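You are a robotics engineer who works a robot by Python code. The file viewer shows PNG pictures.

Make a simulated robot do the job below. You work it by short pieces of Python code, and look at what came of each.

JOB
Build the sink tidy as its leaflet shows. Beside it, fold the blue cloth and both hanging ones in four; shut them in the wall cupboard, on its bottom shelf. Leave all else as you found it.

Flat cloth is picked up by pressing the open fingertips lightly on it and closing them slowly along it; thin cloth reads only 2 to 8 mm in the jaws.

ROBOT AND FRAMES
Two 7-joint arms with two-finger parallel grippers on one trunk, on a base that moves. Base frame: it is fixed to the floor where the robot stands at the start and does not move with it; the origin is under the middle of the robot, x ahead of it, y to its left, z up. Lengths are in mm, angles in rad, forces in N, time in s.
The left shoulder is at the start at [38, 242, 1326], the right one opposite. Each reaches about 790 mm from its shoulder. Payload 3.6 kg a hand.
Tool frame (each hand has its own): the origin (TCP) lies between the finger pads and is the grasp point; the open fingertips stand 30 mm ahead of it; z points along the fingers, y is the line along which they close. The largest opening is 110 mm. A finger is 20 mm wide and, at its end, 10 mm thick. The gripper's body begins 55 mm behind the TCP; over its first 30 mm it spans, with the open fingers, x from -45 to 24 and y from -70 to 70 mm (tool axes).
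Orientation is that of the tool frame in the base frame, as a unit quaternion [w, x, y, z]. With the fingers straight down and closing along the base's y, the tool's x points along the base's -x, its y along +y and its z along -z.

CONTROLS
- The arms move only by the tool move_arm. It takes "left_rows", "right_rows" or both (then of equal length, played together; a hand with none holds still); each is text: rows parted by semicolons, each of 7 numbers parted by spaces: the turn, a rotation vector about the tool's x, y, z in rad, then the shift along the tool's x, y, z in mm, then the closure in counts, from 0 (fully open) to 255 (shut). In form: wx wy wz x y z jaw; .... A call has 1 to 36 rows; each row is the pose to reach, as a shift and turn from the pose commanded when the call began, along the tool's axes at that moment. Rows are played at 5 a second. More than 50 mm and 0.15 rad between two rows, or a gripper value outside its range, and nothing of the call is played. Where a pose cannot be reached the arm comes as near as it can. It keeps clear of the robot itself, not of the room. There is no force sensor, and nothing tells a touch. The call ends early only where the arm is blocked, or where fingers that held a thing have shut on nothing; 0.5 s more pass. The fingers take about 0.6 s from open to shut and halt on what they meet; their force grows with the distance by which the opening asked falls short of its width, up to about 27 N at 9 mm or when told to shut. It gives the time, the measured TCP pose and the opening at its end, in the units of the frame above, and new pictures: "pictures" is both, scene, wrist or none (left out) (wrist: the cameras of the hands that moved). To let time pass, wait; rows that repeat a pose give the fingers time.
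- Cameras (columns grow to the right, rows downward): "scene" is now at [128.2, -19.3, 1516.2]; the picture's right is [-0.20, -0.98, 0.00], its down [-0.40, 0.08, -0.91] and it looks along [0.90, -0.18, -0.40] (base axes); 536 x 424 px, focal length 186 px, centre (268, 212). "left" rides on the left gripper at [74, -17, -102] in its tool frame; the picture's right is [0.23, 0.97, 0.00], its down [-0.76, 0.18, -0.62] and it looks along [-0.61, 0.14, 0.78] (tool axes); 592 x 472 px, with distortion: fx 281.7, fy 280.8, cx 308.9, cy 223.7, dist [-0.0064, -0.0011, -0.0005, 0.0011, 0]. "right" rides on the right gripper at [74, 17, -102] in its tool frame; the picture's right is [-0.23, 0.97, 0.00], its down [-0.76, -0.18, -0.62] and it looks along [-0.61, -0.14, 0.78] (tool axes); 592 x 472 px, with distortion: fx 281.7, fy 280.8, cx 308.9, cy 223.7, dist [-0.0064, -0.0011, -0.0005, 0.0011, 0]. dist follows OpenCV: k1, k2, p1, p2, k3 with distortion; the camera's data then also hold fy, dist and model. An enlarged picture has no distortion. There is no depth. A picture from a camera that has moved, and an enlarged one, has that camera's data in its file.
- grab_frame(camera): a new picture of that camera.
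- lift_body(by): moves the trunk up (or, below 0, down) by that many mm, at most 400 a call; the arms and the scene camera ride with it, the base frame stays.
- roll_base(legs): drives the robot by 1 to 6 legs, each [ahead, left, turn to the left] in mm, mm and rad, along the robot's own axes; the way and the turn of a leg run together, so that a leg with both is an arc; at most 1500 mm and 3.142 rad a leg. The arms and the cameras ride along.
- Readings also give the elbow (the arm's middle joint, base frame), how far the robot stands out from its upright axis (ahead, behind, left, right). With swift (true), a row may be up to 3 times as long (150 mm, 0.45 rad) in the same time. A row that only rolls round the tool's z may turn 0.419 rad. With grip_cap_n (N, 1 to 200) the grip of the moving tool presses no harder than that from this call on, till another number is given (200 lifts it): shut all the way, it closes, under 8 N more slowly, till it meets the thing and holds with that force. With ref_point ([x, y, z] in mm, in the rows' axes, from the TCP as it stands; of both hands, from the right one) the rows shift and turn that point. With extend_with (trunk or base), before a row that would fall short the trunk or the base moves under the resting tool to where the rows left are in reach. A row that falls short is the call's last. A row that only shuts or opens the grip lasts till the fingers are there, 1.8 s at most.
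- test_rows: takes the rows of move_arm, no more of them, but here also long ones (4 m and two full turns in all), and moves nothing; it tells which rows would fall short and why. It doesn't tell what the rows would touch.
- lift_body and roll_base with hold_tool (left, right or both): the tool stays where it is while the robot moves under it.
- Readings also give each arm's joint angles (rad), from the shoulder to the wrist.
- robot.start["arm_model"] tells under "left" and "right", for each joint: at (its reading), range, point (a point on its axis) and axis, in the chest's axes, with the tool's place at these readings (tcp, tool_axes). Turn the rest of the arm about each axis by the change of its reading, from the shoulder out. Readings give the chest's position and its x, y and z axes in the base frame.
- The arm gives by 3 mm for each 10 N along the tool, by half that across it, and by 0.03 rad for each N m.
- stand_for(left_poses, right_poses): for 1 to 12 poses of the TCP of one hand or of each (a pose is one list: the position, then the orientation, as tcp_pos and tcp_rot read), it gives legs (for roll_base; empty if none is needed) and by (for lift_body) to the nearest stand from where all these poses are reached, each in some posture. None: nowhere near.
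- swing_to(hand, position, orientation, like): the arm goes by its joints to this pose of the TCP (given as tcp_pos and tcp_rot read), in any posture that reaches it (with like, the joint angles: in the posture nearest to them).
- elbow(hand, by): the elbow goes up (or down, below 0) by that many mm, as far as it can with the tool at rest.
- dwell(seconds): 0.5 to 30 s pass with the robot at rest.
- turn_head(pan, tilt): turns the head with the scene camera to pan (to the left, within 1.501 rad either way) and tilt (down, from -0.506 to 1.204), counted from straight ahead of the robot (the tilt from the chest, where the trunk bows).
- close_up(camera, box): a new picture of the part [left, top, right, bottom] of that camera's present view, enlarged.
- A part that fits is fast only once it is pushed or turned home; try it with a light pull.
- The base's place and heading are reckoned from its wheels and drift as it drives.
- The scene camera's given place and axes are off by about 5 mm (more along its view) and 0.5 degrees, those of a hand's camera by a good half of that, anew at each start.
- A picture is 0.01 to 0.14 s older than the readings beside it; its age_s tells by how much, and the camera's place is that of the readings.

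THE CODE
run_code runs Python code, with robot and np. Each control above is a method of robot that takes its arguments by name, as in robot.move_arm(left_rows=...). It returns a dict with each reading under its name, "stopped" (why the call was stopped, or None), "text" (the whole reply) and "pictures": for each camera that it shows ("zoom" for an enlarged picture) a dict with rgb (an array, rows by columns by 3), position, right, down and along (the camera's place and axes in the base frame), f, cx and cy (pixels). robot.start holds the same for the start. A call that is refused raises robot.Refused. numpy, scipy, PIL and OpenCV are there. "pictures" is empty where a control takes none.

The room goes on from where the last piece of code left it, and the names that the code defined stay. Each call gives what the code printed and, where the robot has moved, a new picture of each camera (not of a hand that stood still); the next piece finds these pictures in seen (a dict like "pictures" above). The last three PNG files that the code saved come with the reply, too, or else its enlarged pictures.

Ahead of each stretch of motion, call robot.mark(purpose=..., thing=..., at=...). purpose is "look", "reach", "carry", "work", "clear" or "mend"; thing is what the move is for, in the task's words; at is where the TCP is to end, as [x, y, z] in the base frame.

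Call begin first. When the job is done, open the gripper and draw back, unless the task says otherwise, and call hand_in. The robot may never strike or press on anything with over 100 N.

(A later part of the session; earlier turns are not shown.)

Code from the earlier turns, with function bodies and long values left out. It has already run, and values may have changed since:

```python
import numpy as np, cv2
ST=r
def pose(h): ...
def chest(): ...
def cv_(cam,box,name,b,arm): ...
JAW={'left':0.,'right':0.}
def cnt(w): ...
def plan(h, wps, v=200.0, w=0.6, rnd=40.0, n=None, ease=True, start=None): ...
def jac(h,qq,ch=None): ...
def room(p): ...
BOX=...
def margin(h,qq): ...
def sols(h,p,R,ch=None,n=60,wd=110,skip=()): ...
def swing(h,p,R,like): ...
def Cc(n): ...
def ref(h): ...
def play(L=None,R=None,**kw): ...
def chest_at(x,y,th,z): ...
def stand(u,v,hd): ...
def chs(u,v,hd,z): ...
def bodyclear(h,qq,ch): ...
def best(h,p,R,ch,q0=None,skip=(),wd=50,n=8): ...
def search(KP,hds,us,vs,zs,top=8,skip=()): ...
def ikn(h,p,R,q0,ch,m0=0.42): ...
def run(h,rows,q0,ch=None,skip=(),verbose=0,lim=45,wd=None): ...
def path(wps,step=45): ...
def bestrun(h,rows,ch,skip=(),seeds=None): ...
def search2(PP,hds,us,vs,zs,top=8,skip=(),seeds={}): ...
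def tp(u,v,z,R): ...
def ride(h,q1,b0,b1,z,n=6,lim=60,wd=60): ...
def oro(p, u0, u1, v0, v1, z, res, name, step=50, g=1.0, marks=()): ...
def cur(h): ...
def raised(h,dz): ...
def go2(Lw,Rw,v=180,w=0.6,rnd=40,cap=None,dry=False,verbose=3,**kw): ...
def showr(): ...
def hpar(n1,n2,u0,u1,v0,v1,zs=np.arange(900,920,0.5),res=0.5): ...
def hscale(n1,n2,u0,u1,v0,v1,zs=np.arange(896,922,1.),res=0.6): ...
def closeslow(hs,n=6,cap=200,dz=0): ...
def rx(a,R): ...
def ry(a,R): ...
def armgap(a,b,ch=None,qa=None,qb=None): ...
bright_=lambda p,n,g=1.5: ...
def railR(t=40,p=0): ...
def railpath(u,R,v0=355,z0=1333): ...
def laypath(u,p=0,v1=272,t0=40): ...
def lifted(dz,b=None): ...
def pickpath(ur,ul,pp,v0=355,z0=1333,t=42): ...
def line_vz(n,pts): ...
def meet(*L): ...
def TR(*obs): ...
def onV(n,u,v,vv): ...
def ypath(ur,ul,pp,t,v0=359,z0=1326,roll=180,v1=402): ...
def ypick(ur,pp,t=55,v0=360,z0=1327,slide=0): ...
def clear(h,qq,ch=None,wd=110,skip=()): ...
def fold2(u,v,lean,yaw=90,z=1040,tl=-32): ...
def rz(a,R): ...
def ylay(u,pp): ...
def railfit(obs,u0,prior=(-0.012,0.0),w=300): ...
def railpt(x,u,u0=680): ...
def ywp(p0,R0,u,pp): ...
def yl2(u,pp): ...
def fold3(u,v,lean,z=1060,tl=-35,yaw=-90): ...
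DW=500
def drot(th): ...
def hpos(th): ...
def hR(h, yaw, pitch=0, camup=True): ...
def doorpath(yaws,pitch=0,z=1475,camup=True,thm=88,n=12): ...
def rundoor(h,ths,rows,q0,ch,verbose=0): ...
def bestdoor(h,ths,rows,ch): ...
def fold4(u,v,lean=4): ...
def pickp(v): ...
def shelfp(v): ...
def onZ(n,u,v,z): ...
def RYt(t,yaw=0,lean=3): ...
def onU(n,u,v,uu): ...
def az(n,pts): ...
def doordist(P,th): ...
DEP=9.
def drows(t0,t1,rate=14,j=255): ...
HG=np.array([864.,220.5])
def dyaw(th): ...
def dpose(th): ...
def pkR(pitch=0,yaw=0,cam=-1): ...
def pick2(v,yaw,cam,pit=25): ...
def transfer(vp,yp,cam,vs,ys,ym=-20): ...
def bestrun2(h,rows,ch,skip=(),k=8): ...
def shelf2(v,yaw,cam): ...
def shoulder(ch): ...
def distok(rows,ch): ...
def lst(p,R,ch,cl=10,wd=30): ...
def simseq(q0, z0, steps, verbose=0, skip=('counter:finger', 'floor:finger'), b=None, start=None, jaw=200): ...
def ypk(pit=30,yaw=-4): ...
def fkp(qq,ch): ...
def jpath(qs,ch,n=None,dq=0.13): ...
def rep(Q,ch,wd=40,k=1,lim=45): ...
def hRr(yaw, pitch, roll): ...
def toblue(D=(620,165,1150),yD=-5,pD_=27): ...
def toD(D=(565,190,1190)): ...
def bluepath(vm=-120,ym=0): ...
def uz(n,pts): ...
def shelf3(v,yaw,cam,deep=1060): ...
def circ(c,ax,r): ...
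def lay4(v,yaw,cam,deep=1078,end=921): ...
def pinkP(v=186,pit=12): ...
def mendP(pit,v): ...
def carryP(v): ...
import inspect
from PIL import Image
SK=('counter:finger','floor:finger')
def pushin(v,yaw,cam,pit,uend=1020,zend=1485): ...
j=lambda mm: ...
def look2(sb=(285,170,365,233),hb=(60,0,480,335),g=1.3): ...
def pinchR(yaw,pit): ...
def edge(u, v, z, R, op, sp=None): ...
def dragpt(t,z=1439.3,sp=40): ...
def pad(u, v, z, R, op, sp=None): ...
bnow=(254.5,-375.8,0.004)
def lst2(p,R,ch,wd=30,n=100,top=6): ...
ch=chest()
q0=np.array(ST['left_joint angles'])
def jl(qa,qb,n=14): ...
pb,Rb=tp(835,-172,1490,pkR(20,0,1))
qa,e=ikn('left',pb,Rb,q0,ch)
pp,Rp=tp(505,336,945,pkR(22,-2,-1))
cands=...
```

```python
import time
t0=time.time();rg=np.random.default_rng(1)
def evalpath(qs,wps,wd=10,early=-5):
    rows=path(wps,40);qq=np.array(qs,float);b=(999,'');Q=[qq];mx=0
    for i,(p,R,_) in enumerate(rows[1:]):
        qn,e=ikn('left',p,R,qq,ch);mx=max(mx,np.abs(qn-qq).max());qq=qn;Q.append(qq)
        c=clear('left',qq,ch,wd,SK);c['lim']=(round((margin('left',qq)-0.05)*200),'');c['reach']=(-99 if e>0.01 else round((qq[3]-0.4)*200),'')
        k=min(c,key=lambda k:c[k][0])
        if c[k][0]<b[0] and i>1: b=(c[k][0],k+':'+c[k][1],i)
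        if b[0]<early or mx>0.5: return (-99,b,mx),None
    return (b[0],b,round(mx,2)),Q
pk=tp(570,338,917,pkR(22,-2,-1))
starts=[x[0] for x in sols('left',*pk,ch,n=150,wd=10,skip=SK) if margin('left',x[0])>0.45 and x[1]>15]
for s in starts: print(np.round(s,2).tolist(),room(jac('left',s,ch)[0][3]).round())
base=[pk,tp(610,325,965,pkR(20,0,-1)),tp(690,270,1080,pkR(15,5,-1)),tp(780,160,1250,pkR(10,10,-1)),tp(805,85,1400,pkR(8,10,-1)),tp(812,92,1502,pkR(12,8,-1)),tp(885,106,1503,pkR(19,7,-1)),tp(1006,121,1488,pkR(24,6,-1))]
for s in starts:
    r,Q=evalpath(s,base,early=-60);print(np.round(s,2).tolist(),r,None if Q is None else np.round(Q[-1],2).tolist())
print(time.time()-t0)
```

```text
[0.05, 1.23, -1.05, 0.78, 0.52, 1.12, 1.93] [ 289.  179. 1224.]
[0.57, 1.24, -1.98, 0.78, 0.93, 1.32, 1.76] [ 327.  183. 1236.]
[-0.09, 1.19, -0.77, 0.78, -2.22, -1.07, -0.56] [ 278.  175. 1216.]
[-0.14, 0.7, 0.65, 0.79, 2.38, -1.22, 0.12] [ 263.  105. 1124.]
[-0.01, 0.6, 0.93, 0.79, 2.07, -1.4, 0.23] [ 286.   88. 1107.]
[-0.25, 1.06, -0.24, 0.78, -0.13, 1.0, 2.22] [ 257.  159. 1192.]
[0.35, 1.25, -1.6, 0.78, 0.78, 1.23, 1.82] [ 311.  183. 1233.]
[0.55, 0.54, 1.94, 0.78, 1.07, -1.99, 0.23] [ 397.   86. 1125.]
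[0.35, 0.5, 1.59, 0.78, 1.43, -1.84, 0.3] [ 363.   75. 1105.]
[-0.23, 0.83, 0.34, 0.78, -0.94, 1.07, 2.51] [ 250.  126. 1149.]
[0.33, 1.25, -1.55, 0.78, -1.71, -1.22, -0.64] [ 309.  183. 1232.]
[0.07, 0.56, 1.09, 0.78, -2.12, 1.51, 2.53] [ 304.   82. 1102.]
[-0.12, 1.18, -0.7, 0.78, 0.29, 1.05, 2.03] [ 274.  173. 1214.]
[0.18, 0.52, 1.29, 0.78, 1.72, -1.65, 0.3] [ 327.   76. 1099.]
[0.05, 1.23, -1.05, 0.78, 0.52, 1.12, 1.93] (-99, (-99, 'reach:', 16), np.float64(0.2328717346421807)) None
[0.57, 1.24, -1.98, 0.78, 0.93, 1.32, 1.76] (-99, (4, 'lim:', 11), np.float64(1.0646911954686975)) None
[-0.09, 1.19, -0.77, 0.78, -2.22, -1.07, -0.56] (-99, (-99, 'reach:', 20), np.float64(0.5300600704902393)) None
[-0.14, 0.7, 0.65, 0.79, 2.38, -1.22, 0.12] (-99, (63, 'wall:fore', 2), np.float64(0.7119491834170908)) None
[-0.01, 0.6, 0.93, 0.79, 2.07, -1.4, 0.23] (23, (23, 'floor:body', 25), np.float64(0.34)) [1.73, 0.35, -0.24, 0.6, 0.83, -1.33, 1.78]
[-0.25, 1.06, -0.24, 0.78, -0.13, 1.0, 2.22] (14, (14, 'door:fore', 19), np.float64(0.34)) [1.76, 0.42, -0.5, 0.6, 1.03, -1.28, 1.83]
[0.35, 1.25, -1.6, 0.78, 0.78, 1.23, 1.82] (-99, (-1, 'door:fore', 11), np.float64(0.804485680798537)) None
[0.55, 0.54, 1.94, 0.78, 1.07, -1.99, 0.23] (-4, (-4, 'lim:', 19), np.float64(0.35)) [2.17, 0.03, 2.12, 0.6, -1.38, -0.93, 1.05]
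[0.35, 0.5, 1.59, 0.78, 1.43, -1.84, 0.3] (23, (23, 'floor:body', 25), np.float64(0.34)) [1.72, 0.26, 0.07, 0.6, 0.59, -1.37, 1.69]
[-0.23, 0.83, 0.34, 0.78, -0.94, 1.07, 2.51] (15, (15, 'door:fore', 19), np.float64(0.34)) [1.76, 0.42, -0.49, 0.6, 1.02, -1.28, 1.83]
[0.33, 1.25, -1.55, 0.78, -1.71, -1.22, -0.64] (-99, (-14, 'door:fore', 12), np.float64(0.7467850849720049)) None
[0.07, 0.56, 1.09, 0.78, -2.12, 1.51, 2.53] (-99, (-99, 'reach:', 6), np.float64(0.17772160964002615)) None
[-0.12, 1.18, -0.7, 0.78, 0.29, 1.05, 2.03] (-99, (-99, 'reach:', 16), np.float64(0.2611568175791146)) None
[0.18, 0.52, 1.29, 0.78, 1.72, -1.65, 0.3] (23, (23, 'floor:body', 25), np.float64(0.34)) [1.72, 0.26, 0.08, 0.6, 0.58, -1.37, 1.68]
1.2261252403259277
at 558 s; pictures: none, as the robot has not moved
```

```python
qp=np.array([0.25,0.5,1.42,0.78,1.6,-1.73,0.3]);qp,e=ikn('left',*pk,qp,ch)
r,QU=evalpath(qp,base);print(r)
rep(QU,ch,10,2)
for back in ((835,-172,1490,20),(800,-165,1450,20),(770,-150,1400,20),(760,-140,1340,20)):
    qa=q0.copy()
    for p,R,_ in path([pose('left'),tp(830,-172,1490,pkR(22,0,1)),tp(*back[:3],pkR(back[3],0,1))],40)[1:]: qa,e=ikn('left',p,R,qa,ch)
    pb=fkp(qa,ch)[0];print('back',back,np.round(qa,2).tolist())
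    for nm,qb in [('pre',ikn('left',pp,Rp,qp,ch)[0]),('pre2',ikn('left',*tp(520,300,985,pkR(22,0,-1)),qp,ch)[0])]+[(i,QU[i]) for i in(3,5,7)]:
        Q=jl(qa,qb,25);worst=min(min((v[0],k_+':'+v[1],i) for k_,v in clear('left',x,ch,50,()).items()) for i,x in enumerate(Q))
        P=np.array([fkp(x,ch)[0] for x in Q]);d=(P[-1]-pb)/np.linalg.norm(P[-1]-pb);dev=np.linalg.norm(np.cross(P-pb,d),axis=1).max()
        print('   ',nm,np.round(qb,2).tolist(),worst,'dev',dev.round(),'self',min(round(bodyclear('left',x,ch)) for x in Q))
```

```text
(23, (23, 'floor:body', 25), np.float64(0.34))
0 [542. 339. 928.] dir [ 0.9 -0.  -0.4] el [ 342.   75. 1100.] [0.25, 0.51, 1.42, 0.78, 1.6, -1.73, 0.31] {'wall': (25, 'fore')} 210
2 [582. 325. 975.] dir [ 0.9 -0.  -0.3] el [ 365.   41. 1084.] [0.3, 0.38, 1.36, 1.1, 1.58, -1.74, 0.53] {} 175
4 [ 621.  296. 1032.] dir [ 0.9  0.  -0.3] el [ 388.    4. 1072.] [0.35, 0.24, 1.28, 1.41, 1.53, -1.71, 0.73] {} 136
6 [ 661.  267. 1088.] dir [ 1.   0.1 -0.3] el [ 415.  -24. 1073.] [0.42, 0.14, 1.19, 1.63, 1.42, -1.67, 0.89] {} 110
8 [ 691.  230. 1144.] dir [ 1.   0.1 -0.2] el [ 439.  -50. 1077.] [0.47, 0.06, 1.09, 1.84, 1.3, -1.67, 1.06] {} 89
10 [ 721.  192. 1199.] dir [ 1.   0.1 -0.2] el [ 450.  -62. 1081.] [0.5, 0.02, 0.92, 1.98, 1.15, -1.62, 1.25] {} 82
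12 [ 751.  155. 1255.] dir [ 1.   0.2 -0.2] el [ 470.  -66. 1091.] [0.55, 0.01, 0.74, 2.07, 0.98, -1.59, 1.43] {} 87
14 [ 761.  125. 1315.] dir [ 1.   0.2 -0.2] el [ 499.  -63. 1113.] [0.66, 0.03, 0.62, 2.14, 0.9, -1.73, 1.62] {'door': (36, 'body')} 106
16 [ 771.   95. 1374.] dir [ 1.   0.2 -0.1] el [ 535.  -67. 1148.] [0.82, 0.01, 0.51, 2.16, 0.83, -1.88, 1.77] {} 127
18 [ 778.   83. 1439.] dir [ 1.   0.2 -0.2] el [ 572.  -57. 1202.] [1.03, 0.04, 0.43, 2.09, 0.85, -2.08, 1.92] {} 160
20 [ 783.   88. 1508.] dir [ 1.   0.1 -0.2] el [ 600.  -48. 1280.] [1.29, 0.06, 0.42, 1.91, 0.89, -2.29, 2.02] {} 185
22 [ 857.  103. 1513.] dir [ 0.9  0.1 -0.3] el [ 599.  -20. 1315.] [1.4, 0.16, 0.31, 1.51, 0.78, -2.05, 1.95] {'door': (41, 'body')} 201
24 [ 918.  110. 1506.] dir [ 0.9  0.1 -0.4] el [ 597.   -4. 1344.] [1.49, 0.22, 0.2, 1.17, 0.69, -1.76, 1.85] {'door': (33, 'body')} 209
26 [ 979.  118. 1500.] dir [ 0.9  0.1 -0.4] el [ 588.    3. 1414.] [1.72, 0.26, 0.07, 0.6, 0.58, -1.37, 1.69] {'floor': (23, 'body'), 'sideL': (41, 'body'), 'door': (31, 'fore')} 205
back (835, -172, 1490, 20) [1.56, 0.41, -0.74, 1.9, 1.35, -2.19, 0.01]
    pre [0.12, 0.46, 1.51, 1.0, 1.76, -1.94, 0.51] (-19, 'door:fore', 11) dev 184.0 self 158
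    pre2 [0.14, 0.28, 1.48, 1.4, 1.78, -2.0, 0.76] (-5, 'floor:finger', 7) dev 160.0 self 149
    3 [0.32, 0.3, 1.32, 1.27, 1.56, -1.73, 0.64] (-18, 'floor:finger', 8) dev 143.0 self 154
    5 [0.38, 0.19, 1.24, 1.53, 1.48, -1.69, 0.82] (-8, 'floor:finger', 9) dev 119.0 self 121
    7 [0.44, 0.1, 1.15, 1.74, 1.37, -1.67, 0.98] (2, 'floor:finger', 11) dev 98.0 self 98
back (800, -165, 1450, 20) [1.48, 0.5, -0.76, 2.12, 1.41, -2.27, 0.17]
    pre [0.12, 0.46, 1.51, 1.0, 1.76, -1.94, 0.51] (-25, 'door:fore', 11) dev 184.0 self 133
    pre2 [0.14, 0.28, 1.48, 1.4, 1.78, -2.0, 0.76] (-5, 'door:fore', 12) dev 159.0 self 133
    3 [0.32, 0.3, 1.32, 1.27, 1.56, -1.73, 0.64] (-18, 'door:fore', 13) dev 150.0 self 133
    5 [0.38, 0.19, 1.24, 1.53, 1.48, -1.69, 0.82] (-2, 'door:fore', 15) dev 127.0 self 121
    7 [0.44, 0.1, 1.15, 1.74, 1.37, -1.67, 0.98] (10, 'door:fore', 16) dev 108.0 self 98
back (770, -150, 1400, 20) [1.34, 0.61, -0.77, 2.32, 1.39, -2.27, 0.25]
    pre [0.12, 0.46, 1.51, 1.0, 1.76, -1.94, 0.51] (-22, 'door:fore', 11) dev 187.0 self 110
    pre2 [0.14, 0.28, 1.48, 1.4, 1.78, -2.0, 0.76] (-6, 'door:fore', 13) dev 161.0 self 110
    3 [0.32, 0.3, 1.32, 1.27, 1.56, -1.73, 0.64] (-17, 'door:fore', 13) dev 159.0 self 110
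    5 [0.38, 0.19, 1.24, 1.53, 1.48, -1.69, 0.82] (-4, 'door:fore', 15) dev 138.0 self 110
    7 [0.44, 0.1, 1.15, 1.74, 1.37, -1.67, 0.98] (10, 'door:fore', 16) dev 122.0 self 98
back (760, -140, 1340, 20) [1.14, 0.7, -0.78, 2.44, 1.18, -2.15, 0.19]
    pre [0.12, 0.46, 1.51, 1.0, 1.76, -1.94, 0.51] (-6, 'door:fore', 11) dev 189.0 self 102
    pre2 [0.14, 0.28, 1.48, 1.4, 1.78, -2.0, 0.76] (8, 'door:fore', 13) dev 164.0 self 102
    3 [0.32, 0.3, 1.32, 1.27, 1.56, -1.73, 0.64] (-4, 'door:fore', 13) dev 166.0 self 102
    5 [0.38, 0.19, 1.24, 1.53, 1.48, -1.69, 0.82] (7, 'door:fore', 15) dev 149.0 self 102
    7 [0.44, 0.1, 1.15, 1.74, 1.37, -1.67, 0.98] (18, 'door:fore', 16) dev 136.0 self 98
at 558 s; pictures: none, as the robot has not moved
```

```python
for back in ((835,-172,1490,20),(800,-168,1460,18),(790,-150,1400,15),(785,-130,1340,10)):
    qa=q0.copy()
    for p,R,_ in path([pose('left'),tp(830,-172,1490,pkR(22,0,1)),tp(*back[:3],pkR(back[3],0,1))],40)[1:]: qa,e=ikn('left',p,R,qa,ch)
    pb=fkp(qa,ch)[0];print('back',back,np.round(qa,2).tolist())
    for nm,qb in [(i,QU[i]) for i in(8,9,10,11,12)]:
        Q=jl(qa,qb,25);worst=min(min((v[0],k_+':'+v[1],i) for k_,v in clear('left',x,ch,50,()).items()) for i,x in enumerate(Q))
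        P=np.array([fkp(x,ch)[0] for x in Q]);d=(P[-1]-pb)/np.linalg.norm(P[-1]-pb);dev=np.linalg.norm(np.cross(P-pb,d),axis=1).max()
        print('   ',nm,np.round(qb,2).tolist(),worst,'dev',dev.round(),'self',min(round(bodyclear('left',x,ch)) for x in Q))
```

```text
back (835, -172, 1490, 20) [1.56, 0.41, -0.74, 1.9, 1.35, -2.19, 0.01]
    8 [0.47, 0.06, 1.09, 1.84, 1.3, -1.67, 1.06] (9, 'floor:finger', 12) dev 88.0 self 89
    9 [0.51, 0.02, 1.04, 1.92, 1.23, -1.68, 1.14] (16, 'floor:finger', 12) dev 80.0 self 83
    10 [0.5, 0.02, 0.92, 1.98, 1.15, -1.62, 1.25] (17, 'floor:finger', 12) dev 67.0 self 82
    11 [0.51, 0.03, 0.83, 2.03, 1.07, -1.59, 1.35] (19, 'floor:finger', 13) dev 57.0 self 84
    12 [0.55, 0.01, 0.74, 2.07, 0.98, -1.59, 1.43] (22, 'floor:finger', 14) dev 51.0 self 87
back (800, -168, 1460, 18) [1.48, 0.49, -0.76, 2.12, 1.38, -2.26, 0.16]
    8 [0.47, 0.06, 1.09, 1.84, 1.3, -1.67, 1.06] (18, 'door:fore', 17) dev 100.0 self 89
    9 [0.51, 0.02, 1.04, 1.92, 1.23, -1.68, 1.14] (27, 'door:fore', 18) dev 93.0 self 83
    10 [0.5, 0.02, 0.92, 1.98, 1.15, -1.62, 1.25] (40, 'floor:finger', 13) dev 79.0 self 82
    11 [0.51, 0.03, 0.83, 2.03, 1.07, -1.59, 1.35] (41, 'floor:finger', 14) dev 70.0 self 84
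    12 [0.55, 0.01, 0.74, 2.07, 0.98, -1.59, 1.43] (43, 'floor:finger', 14) dev 65.0 self 87
back (790, -150, 1400, 15) [1.27, 0.6, -0.76, 2.3, 1.15, -2.11, 0.1]
    8 [0.47, 0.06, 1.09, 1.84, 1.3, -1.67, 1.06] (23, 'door:fore', 17) dev 113.0 self 89
    9 [0.51, 0.02, 1.04, 1.92, 1.23, -1.68, 1.14] (31, 'door:fore', 18) dev 109.0 self 83
    10 [0.5, 0.02, 0.92, 1.98, 1.15, -1.62, 1.25] (46, 'door:fore', 18) dev 94.0 self 82
    11 [0.51, 0.03, 0.83, 2.03, 1.07, -1.59, 1.35] (54, 'floor:finger', 13) dev 86.0 self 84
    12 [0.55, 0.01, 0.74, 2.07, 0.98, -1.59, 1.43] (52, 'door:body', 22) dev 83.0 self 87
back (785, -130, 1340, 10) [1.02, 0.75, -0.8, 2.41, 0.76, -1.82, 0.01]
    8 [0.47, 0.06, 1.09, 1.84, 1.3, -1.67, 1.06] (30, 'door:fore', 17) dev 132.0 self 89
    9 [0.51, 0.02, 1.04, 1.92, 1.23, -1.68, 1.14] (36, 'door:body', 15) dev 129.0 self 83
    10 [0.5, 0.02, 0.92, 1.98, 1.15, -1.62, 1.25] (51, 'door:body', 16) dev 115.0 self 82
    11 [0.51, 0.03, 0.83, 2.03, 1.07, -1.59, 1.35] (54, 'door:body', 21) dev 107.0 self 84
    12 [0.55, 0.01, 0.74, 2.07, 0.98, -1.59, 1.43] (51, 'door:body', 22) dev 105.0 self 87
at 558 s; pictures: none, as the robot has not moved
```

```python
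wb=[tp(830,-172,1490,pkR(22,0,1))+(40,),tp(793,-158,1425,pkR(16,0,1))+(50,)]
rows=plan('left',wb,start=(*ref('left'),JAW['left']),v=130)
b,Q=run('left',rows,q0,ch,SK,0);print(b)
qb=QU[10];pm,Rm=fkp(qb,ch)
worst=min(min((v[0],k_+':'+v[1],i) for k_,v in clear('left',x,ch,50,()).items()) for i,x in enumerate(jl(Q[-1],qb,25)));print(worst)
wd_=[tp(640,275,1075,pkR(18,3,-1)),tp(540,325,985,pkR(22,-1,-1)),tp(505,336,950,pkR(22,-2,-1))]
r2=plan('left',wd_,start=(pm,Rm,cnt(50)),v=170)
b2,Q2=run('left',r2,qb,ch,SK,3);print(b2)
if b[0]>15 and worst[0]>30:
    robot.mark(purpose='reach',thing='yellow cloth',at=[float(x) for x in pk[0]])
    play(L=rows);swing('left',pm,Rm,qb);showr()
```

```text
(45, 'lim:', 7)
(44, 'door:fore', 19)
l 0 [ 716.  196. 1194.] el [ 446.  -59. 1079.] [0.48, 0.03, 0.94, 1.98, 1.18, -1.62, 1.24] {}
l 3 [ 659.  238. 1134.] el [ 397.  -30. 1064.] [0.34, 0.13, 1.08, 1.85, 1.42, -1.68, 1.12] {}
l 6 [ 594.  282. 1069.] el [ 352.    1. 1062.] [0.21, 0.24, 1.22, 1.62, 1.63, -1.74, 0.94] {}
l 9 [ 524.  319. 1006.] el [ 314.   33. 1072.] [0.11, 0.37, 1.35, 1.31, 1.77, -1.83, 0.72] {}
l 12 [477. 337. 961.] el [ 296.   59. 1086.] [0.07, 0.46, 1.44, 1.02, 1.82, -1.88, 0.52] {'wall': (27, 'fore')}
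(27, 'wall:fore', 12)
left [ 720.9  192.4 1199.1] d [0. 0. 0.] w 50.4 el [ 579. -119. 1206.] [1.12, -0.22, 1.49, 1.99, 0.98, -2.09, 0.85]
right [ 759.9 -509.8 1302.1] d [0. 0. 0.] w 40.0 el [ 581. -795. 1352.] [1.56, 0.91, -1.1, 2.15, -2.51, 2.0, 1.46]
at 564 s; pictures: scene, left
```

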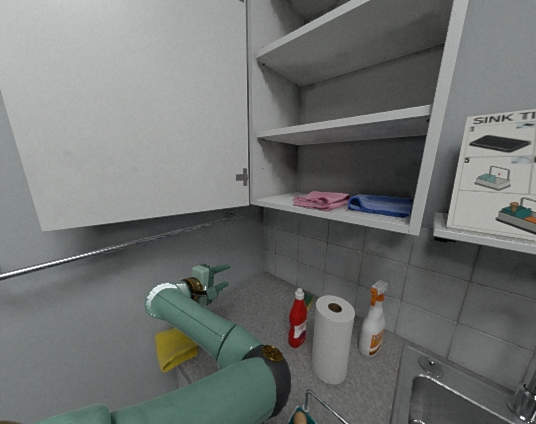

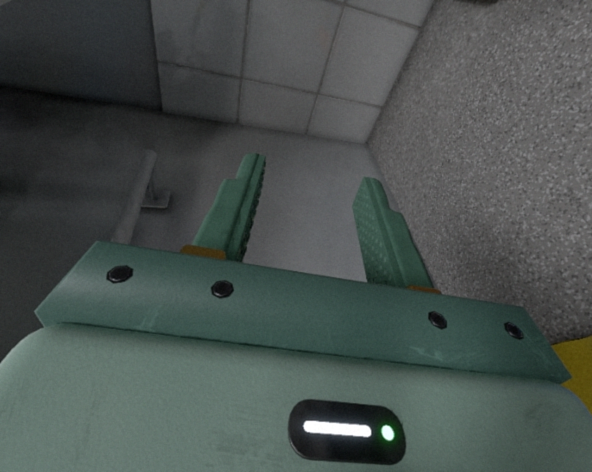

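```python
p=cv_('scene',(0,170,140,281),'dr',10,None);Image.fromarray(np.clip(p['rgb']*1.1,0,255).astype(np.uint8)).resize((1072,848),Image.LANCZOS).save('dr.png')
p=cv_('scene',(280,160,430,240),'sh',10,None);Image.fromarray(np.clip(p['rgb']*1.2,0,255).astype(np.uint8)).resize((1072,848),Image.LANCZOS).save('sh.png')
p=cv_('scene',(140,310,220,380),'ye',10,None);Image.fromarray(np.clip(p['rgb']*1.2,0,255).astype(np.uint8)).resize((1072,848),Image.LANCZOS).save('ye.png')
print(ST['text'][-900:] if 'text' in ST else ST.keys())
```

```text
clock: 563.5
left_tcp_pos: [735.4, 126.3, 1199.1]
left_tcp_rot: [-0.459, 0.563, -0.533, 0.434]
left_gripper_width: 50.4
left_joint angles: [1.121, -0.216, 1.494, 1.988, 0.979, -2.091, 0.846]
left_elbow: [566.0, -171.1, 1206.1]
right_tcp_pos: [710.6, -576.6, 1302.1]
right_tcp_rot: [-0.18, 0.853, -0.44, 0.215]
right_gripper_width: 40.0
right_joint angles: [1.555, 0.906, -1.1, 2.149, -2.51, 2.002, 1.459]
right_elbow: [506.8, -844.9, 1351.9]
trunk travel left (down, up): [-465.0, 298.0]
robot x, y, heading: [255.6, -375.1, 0.002]
stands out: [520.0, 310.0, 550.0, 540.0]
chest position: [272.1, -375.1, 1351.1]
chest axes: [[0.9991, 0.0043, -0.0411], [-0.0043, 1.0, 0.0001], [0.0411, 0.0001, 0.9992]]
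head pan, tilt: [0.62, 0.25]
at 564 s; pictures: dr.png, sh.png, ye.png
```

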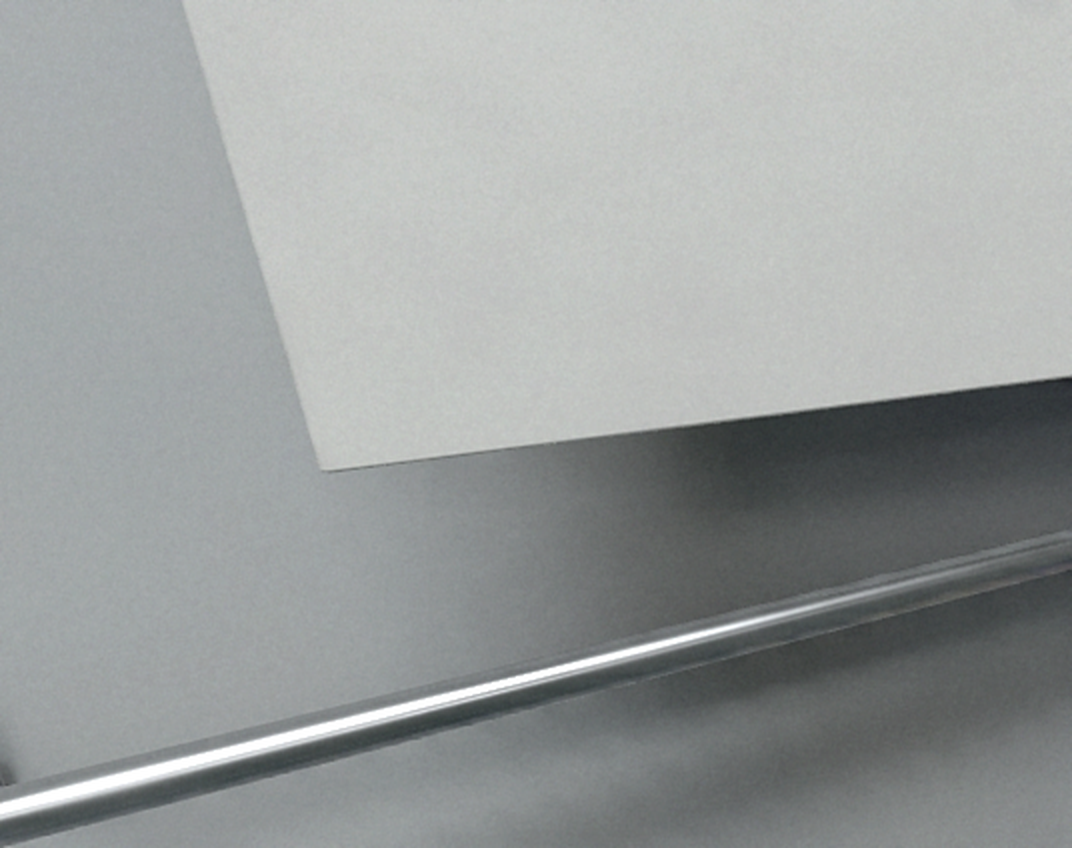

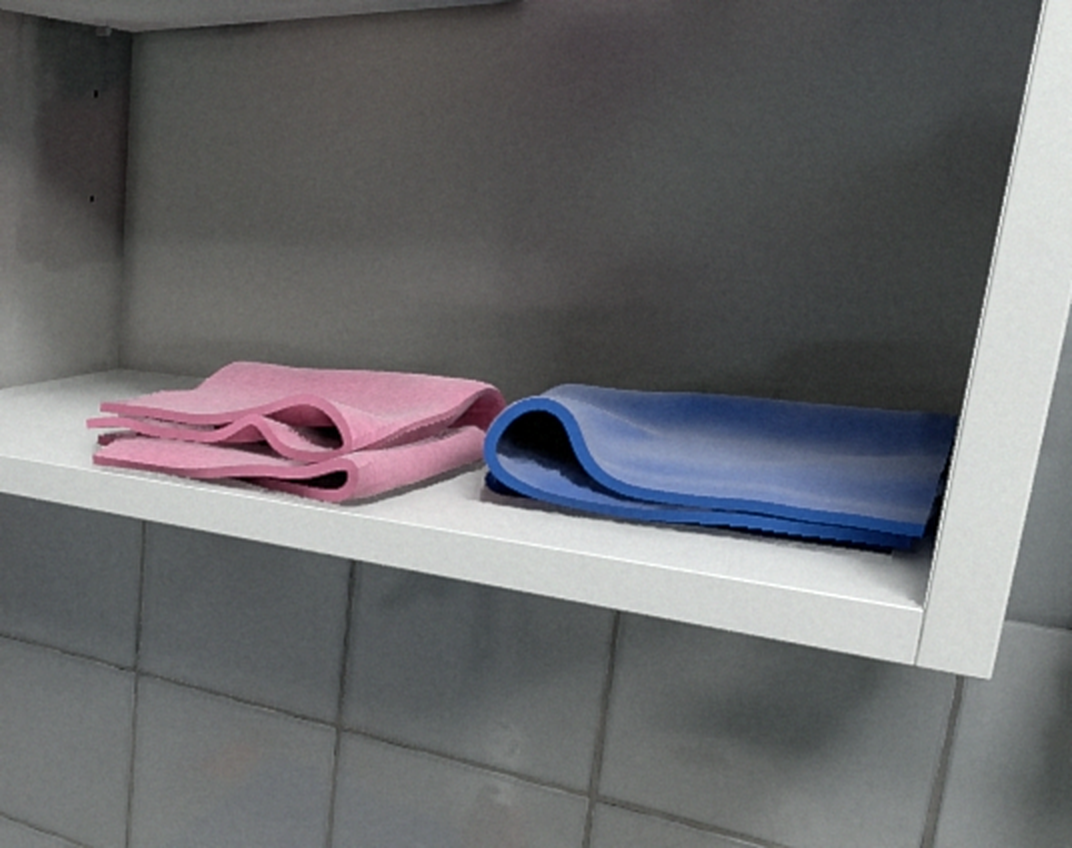

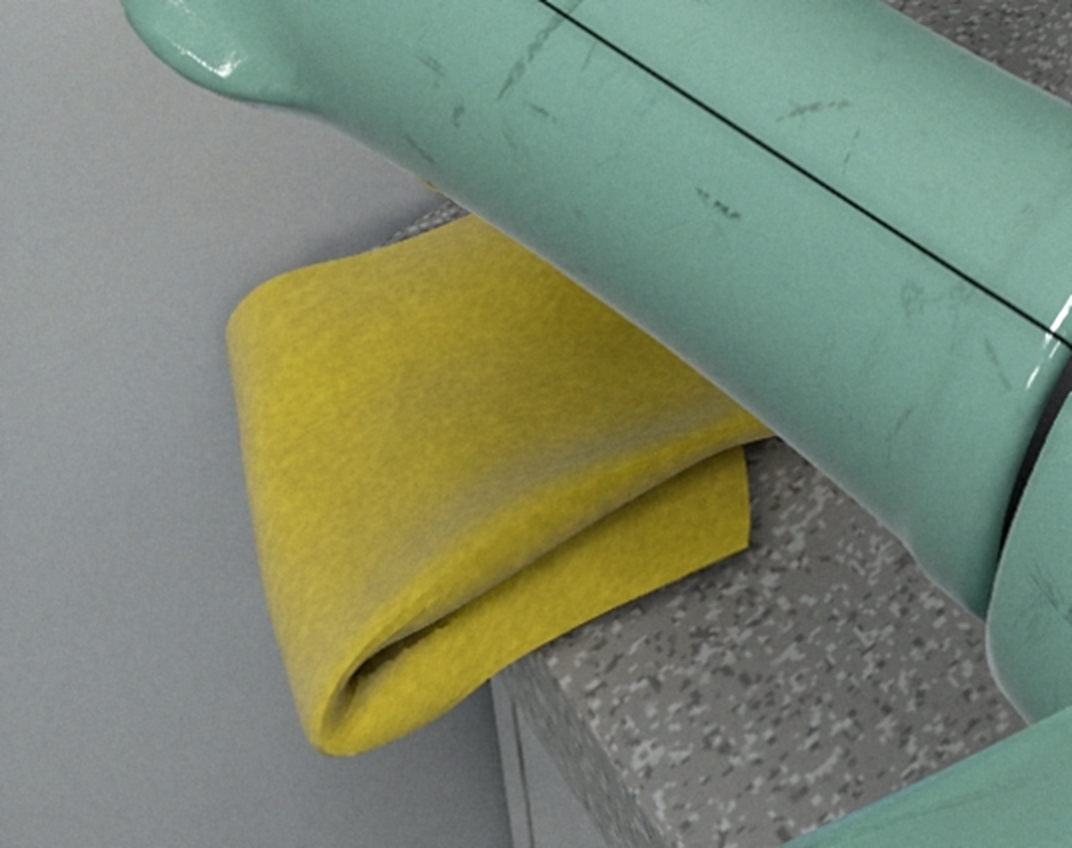

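```python
bnow=(255.6,-375.1,0.002)
c=onZ('dr',323,470,1417);print('corner z1417',c)
cam=Cc('dr')
# corner on a circle round the hinge
for z in np.arange(1410,1425,2.):
    c=onZ('dr',323,470,z);d=c[:2]-HG;print(z,c,np.linalg.norm(d).round(1),np.degrees(np.arctan2(d[1],-d[0])).round(1))
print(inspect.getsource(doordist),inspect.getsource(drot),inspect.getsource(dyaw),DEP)
print('yellow under R corner',onZ('ye',748,547,909),'spineR',onZ('ye',335,752,905),onZ('ye',318,720,915),'spineL',onZ('ye',228,325,922))
```

```text
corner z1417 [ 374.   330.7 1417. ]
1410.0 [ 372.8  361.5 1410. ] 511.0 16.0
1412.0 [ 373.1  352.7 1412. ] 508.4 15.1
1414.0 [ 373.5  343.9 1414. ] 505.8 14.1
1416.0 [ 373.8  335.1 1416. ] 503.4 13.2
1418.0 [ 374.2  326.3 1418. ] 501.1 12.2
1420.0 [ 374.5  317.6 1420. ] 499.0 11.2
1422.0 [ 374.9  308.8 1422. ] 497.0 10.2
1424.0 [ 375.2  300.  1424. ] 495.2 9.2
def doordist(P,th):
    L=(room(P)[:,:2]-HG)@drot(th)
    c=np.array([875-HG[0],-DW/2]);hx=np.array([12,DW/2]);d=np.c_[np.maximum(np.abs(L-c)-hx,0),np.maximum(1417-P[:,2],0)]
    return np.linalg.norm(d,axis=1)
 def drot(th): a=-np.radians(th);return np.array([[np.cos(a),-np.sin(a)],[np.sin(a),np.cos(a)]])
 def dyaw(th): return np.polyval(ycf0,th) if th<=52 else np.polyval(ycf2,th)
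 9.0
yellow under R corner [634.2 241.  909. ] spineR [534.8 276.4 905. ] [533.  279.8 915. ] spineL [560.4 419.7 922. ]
at 564 s; pictures: none, as the robot has not moved
```

```python
def setdoor(th):
    for k in [k for k in BOX if k.startswith('door') or k=='dh']: BOX.pop(k)
    Rm_=drot(th)
    for i,s in enumerate(np.linspace(0,DW,9)[:-1]):
        c=np.array([HG+Rm_@np.array([a-HG[0],-b_]) for a in(863,883) for b_ in(s,s+DW/8)])
        BOX['door%d'%i]=([c[:,0].min(),c[:,1].min(),1417],[c[:,0].max(),c[:,1].max(),2200])
    h=hpos(th);BOX['dh']=([h[0]-7,h[1]-40,1444],[h[0]+7,h[1]+7,1608])
print(DW,[ (th,(HG+drot(th)@np.array([882-HG[0],-DW])).round()) for th in(88,100,105,108)])
setdoor(104);print({k:np.round(v).tolist() for k,v in BOX.items() if k.startswith('d')})
ch=chest();q0=np.array(ST['left_joint angles'])
wd_=[tp(640,275,1075,pkR(18,3,-1)),tp(540,325,985,pkR(22,-1,-1)),tp(505,338,945,pkR(22,-2,-1)),pk]
r2=plan('left',wd_,start=(*ref('left'),JAW['left']),v=170)
b2,Q2=run('left',r2,q0,ch,SK,3);print(b2)
r,QU=evalpath(Q2[-1],base,early=-60);print(r)
if QU: rep(QU,ch,10,3)
```

```text
500 [(88, array([365., 185.])), (100, array([368., 290.])), (105, array([376., 333.])), (108, array([383., 358.]))]
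{'door0': [[799.0, 202.0, 1417.0], [864.0, 237.0, 2200.0]], 'door1': [[738.0, 217.0, 1417.0], [804.0, 252.0, 2200.0]], 'door2': [[677.0, 232.0, 1417.0], [743.0, 267.0, 2200.0]], 'door3': [[617.0, 247.0, 1417.0], [682.0, 282.0, 2200.0]], 'door4': [[556.0, 263.0, 1417.0], [622.0, 297.0, 2200.0]], 'door5': [[496.0, 278.0, 1417.0], [561.0, 312.0, 2200.0]], 'door6': [[435.0, 293.0, 1417.0], [500.0, 327.0, 2200.0]], 'door7': [[374.0, 308.0, 1417.0], [440.0, 342.0, 2200.0]], 'dh': [[426.0, 330.0, 1444.0], [440.0, 377.0, 1608.0]]}
l 0 [ 716.  196. 1194.] el [ 568. -114. 1186.] [1.04, -0.2, 1.44, 1.98, 1.03, -2.08, 0.9] {'lim': (31, '')}
l 3 [ 663.  235. 1138.] el [ 499.  -61. 1112.] [0.72, -0.01, 1.38, 1.87, 1.33, -2.09, 1.03] {}
l 6 [ 602.  278. 1076.] el [ 453.  -15. 1092.] [0.59, 0.15, 1.5, 1.66, 1.5, -2.18, 0.96] {}
l 9 [ 535.  313. 1017.] el [ 402.   27. 1086.] [0.45, 0.31, 1.63, 1.38, 1.59, -2.24, 0.81] {}
l 12 [490. 338. 954.] el [ 360.   67. 1096.] [0.35, 0.47, 1.75, 0.99, 1.51, -2.15, 0.51] {'wall': (26, 'fore')}
l 15 [542. 339. 928.] el [ 375.   76. 1107.] [0.41, 0.5, 1.69, 0.8, 1.34, -1.9, 0.3] {'wall': (25, 'fore')}
(25, 'wall:fore', 13)
(23, (23, 'floor:body', 25), np.float64(0.34))
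0 [542. 339. 928.] dir [ 0.9 -0.  -0.4] el [ 375.   76. 1107.] [0.41, 0.5, 1.69, 0.8, 1.34, -1.9, 0.3] {'wall': (25, 'fore')} 209
3 [ 602.  311. 1003.] dir [ 0.9  0.  -0.3] el [ 439.   20. 1099.] [0.58, 0.27, 1.6, 1.28, 1.36, -2.02, 0.61] {} 156
6 [ 661.  267. 1088.] dir [ 1.   0.1 -0.3] el [ 494.  -37. 1113.] [0.73, 0.07, 1.49, 1.64, 1.3, -2.01, 0.82] {} 124
9 [ 706.  211. 1171.] dir [ 1.   0.1 -0.2] el [ 492.  -80. 1103.] [0.67, -0.06, 1.17, 1.92, 1.2, -1.83, 1.07] {} 89
12 [ 751.  155. 1255.] dir [ 1.   0.2 -0.2] el [ 491.  -86. 1102.] [0.63, -0.06, 0.81, 2.07, 0.97, -1.67, 1.36] {} 83
15 [ 766.  110. 1345.] dir [ 1.   0.2 -0.1] el [ 518.  -64. 1129.] [0.74, 0.02, 0.57, 2.16, 0.87, -1.81, 1.71] {} 117
18 [ 778.   83. 1439.] dir [ 1.   0.2 -0.2] el [ 573.  -57. 1202.] [1.03, 0.04, 0.43, 2.09, 0.85, -2.09, 1.93] {} 160
21 [ 820.   95. 1511.] dir [ 1.   0.1 -0.3] el [ 601.  -33. 1294.] [1.34, 0.11, 0.36, 1.72, 0.84, -2.18, 1.99] {} 194
24 [ 918.  110. 1506.] dir [ 0.9  0.1 -0.4] el [ 597.   -4. 1344.] [1.5, 0.22, 0.2, 1.17, 0.69, -1.77, 1.86] {} 209
26 [ 979.  118. 1500.] dir [ 0.9  0.1 -0.4] el [ 588.    4. 1414.] [1.73, 0.26, 0.07, 0.6, 0.58, -1.37, 1.69] {'floor': (23, 'body'), 'sideL': (41, 'body')} 205
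at 564 s; pictures: none, as the robot has not moved
```

```python
wd_=[tp(640,275,1075,pkR(18,3,-1)),tp(535,322,985,pkR(20,-1,-1)),tp(515,336,928,pkR(18,-2,-1))]
r2=plan('left',wd_,start=(*ref('left'),JAW['left']),v=160)
b2,Q2=run('left',r2,q0,ch,SK,0);print(b2,np.round(Q2[-1],2))
if b2[0]>=18:
    robot.mark(purpose='reach',thing='yellow cloth',at=[float(x) for x in pk[0]])
    play(L=r2);showr();look2(sb=(130,310,230,390),hb=(100,0,520,335),g=1.3)
```

```text
(27, 'wall:fore', 14) [ 0.3  0.5  1.8  0.8  1.5 -2.1  0.4]
left [486.4 337.4 938. ] d [-0.   0.4  0.7] w 50.4 el [ 361.   82. 1108.] [0.39, 0.53, 1.92, 0.83, 1.4, -2.18, 0.38]
right [ 759.8 -509.6 1302.1] d [0. 0. 0.] w 40.0 el [ 581. -795. 1352.] [1.55, 0.91, -1.1, 2.15, -2.51, 2.0, 1.46]
at 567 s; pictures: scene, left, pk8.png, pk7.png
```

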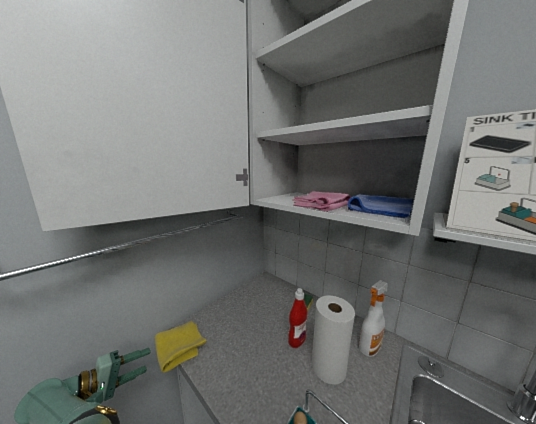

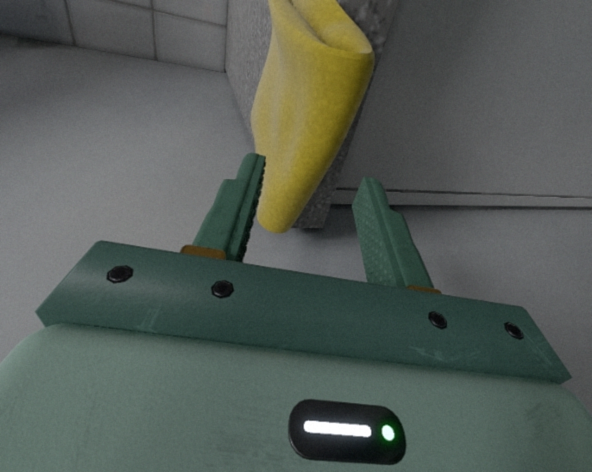

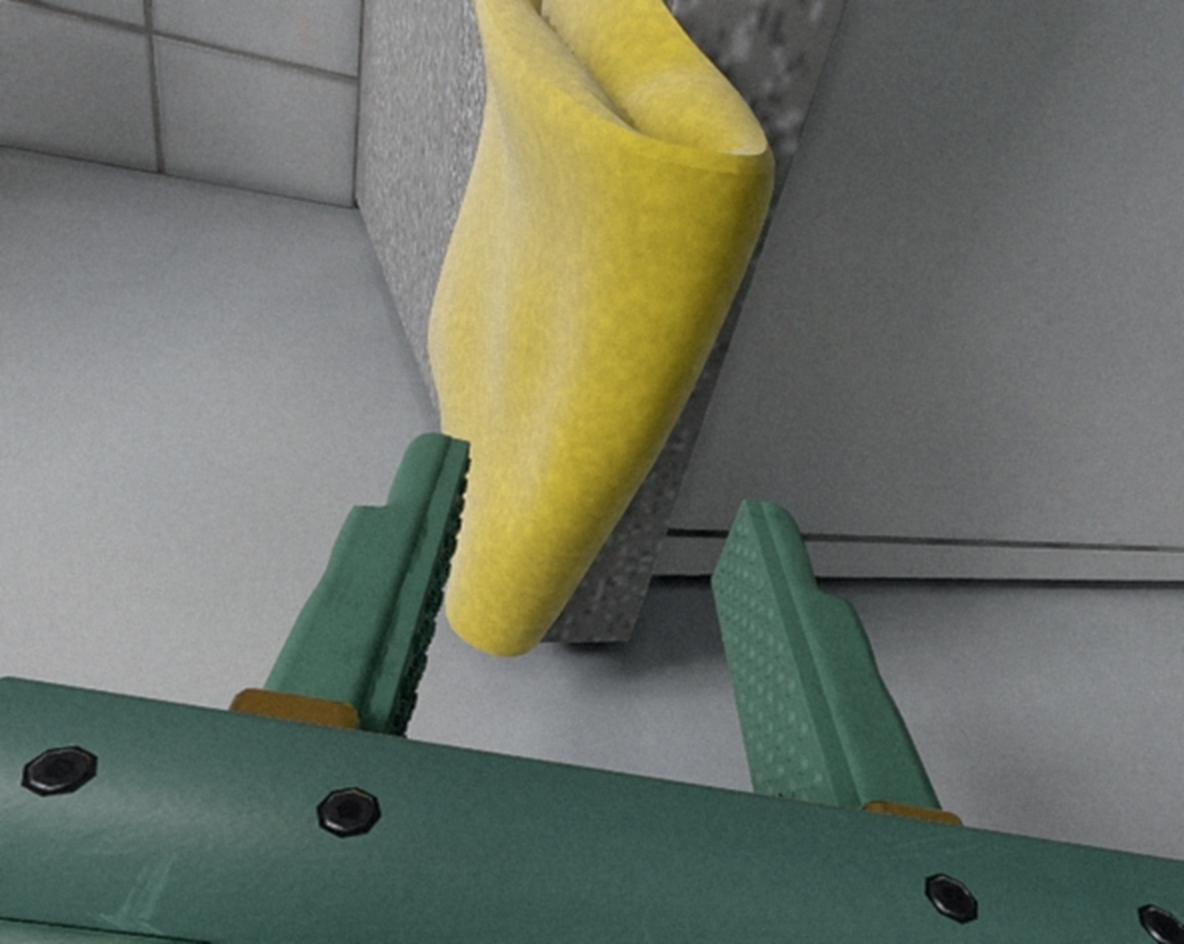

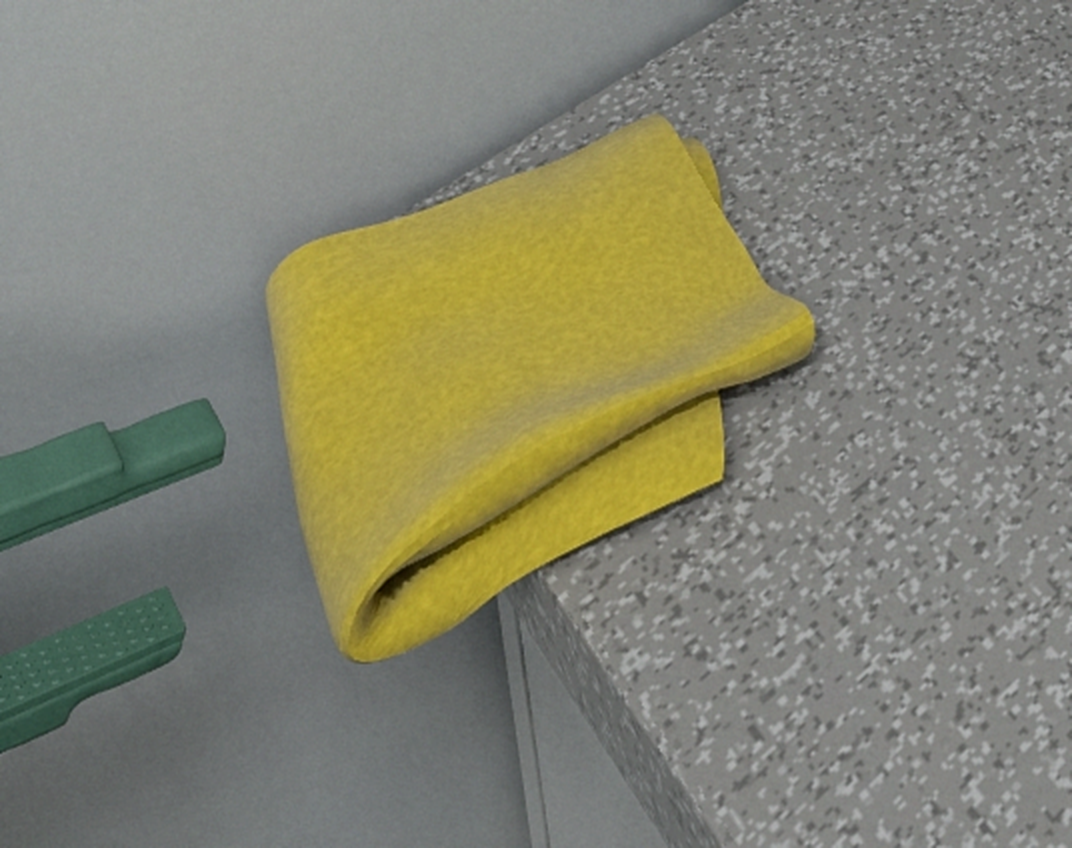

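```python
a=TR(('pk7',352,652),('pk8',766,153));b_=TR(('pk7',270,285),('pk8',495,652));print('R',a,'L',b_)
print('counter edge',onZ('pk7',560,580,908),onZ('pk7',740,800,908),onU('pk8',545,642,579),onU('pk8',628,640,579))
print('underside',[onV('pk8',*x) for x in((690,390,310),(650,465,335),(620,520,355))])
print('far',onZ('pk7',660,118,918),onZ('pk7',700,140,912),onZ('pk7',812,330,922),onZ('pk7',722,480,914))
p,R=pose('left');print('tips',room(p+30*R.apply([0,0,1])))
```

```text
R (array([531.7, 274.3, 908.9]), array([2.4, 2.4])) L (array([559.4, 407.2, 929.6]), array([2.6, 2.6]))
counter edge [584.3 251.  908. ] [589. 152. 908.] [579.  417.6 905.2] [579.  417.7 875.7]
underside [array([518.2, 310. , 915.5]), array([539. , 335. , 907.9]), array([549.2, 355. , 906.2])]
far [691.2 387.9 918. ] [698.9 371.9 912. ] [677.7 256.1 922. ] [632.1 237.  914. ]
tips [514.9 336.3 928.7]
at 567 s; pictures: none, as the robot has not moved
```

```python
Ry=pkR(18,-3,-1)
w=[tp(538,342,918,Ry)+(50,60),tp(568,341,916,Ry)+(48,45)]
rows=plan('left',w,start=(*ref('left'),JAW['left']),v=60,rnd=6)
b,Q=run('left',rows,ST['left_joint angles'],chest(),SK,0);print(b,np.round(Q[-1],2))
if b[0]>=15:
    play(L=rows);showr();look2(sb=(130,310,230,390),hb=(100,0,520,335),g=1.3)
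```

```text
(17, 'wall:fore', 3) [ 0.4  0.6  1.8  0.6  1.3 -1.9  0.2]
left [539.6 342.9 925.8] d [0.2 0.4 0.5] w 47.3 el [ 367.   98. 1122.] [0.43, 0.59, 1.83, 0.61, 1.27, -1.91, 0.18]
right [ 759.7 -509.4 1302.2] d [0. 0. 0.] w 40.0 el [ 581. -795. 1352.] [1.55, 0.91, -1.1, 2.15, -2.51, 2.0, 1.46]
at 569 s; pictures: scene, left, pk8.png, pk7.png
```

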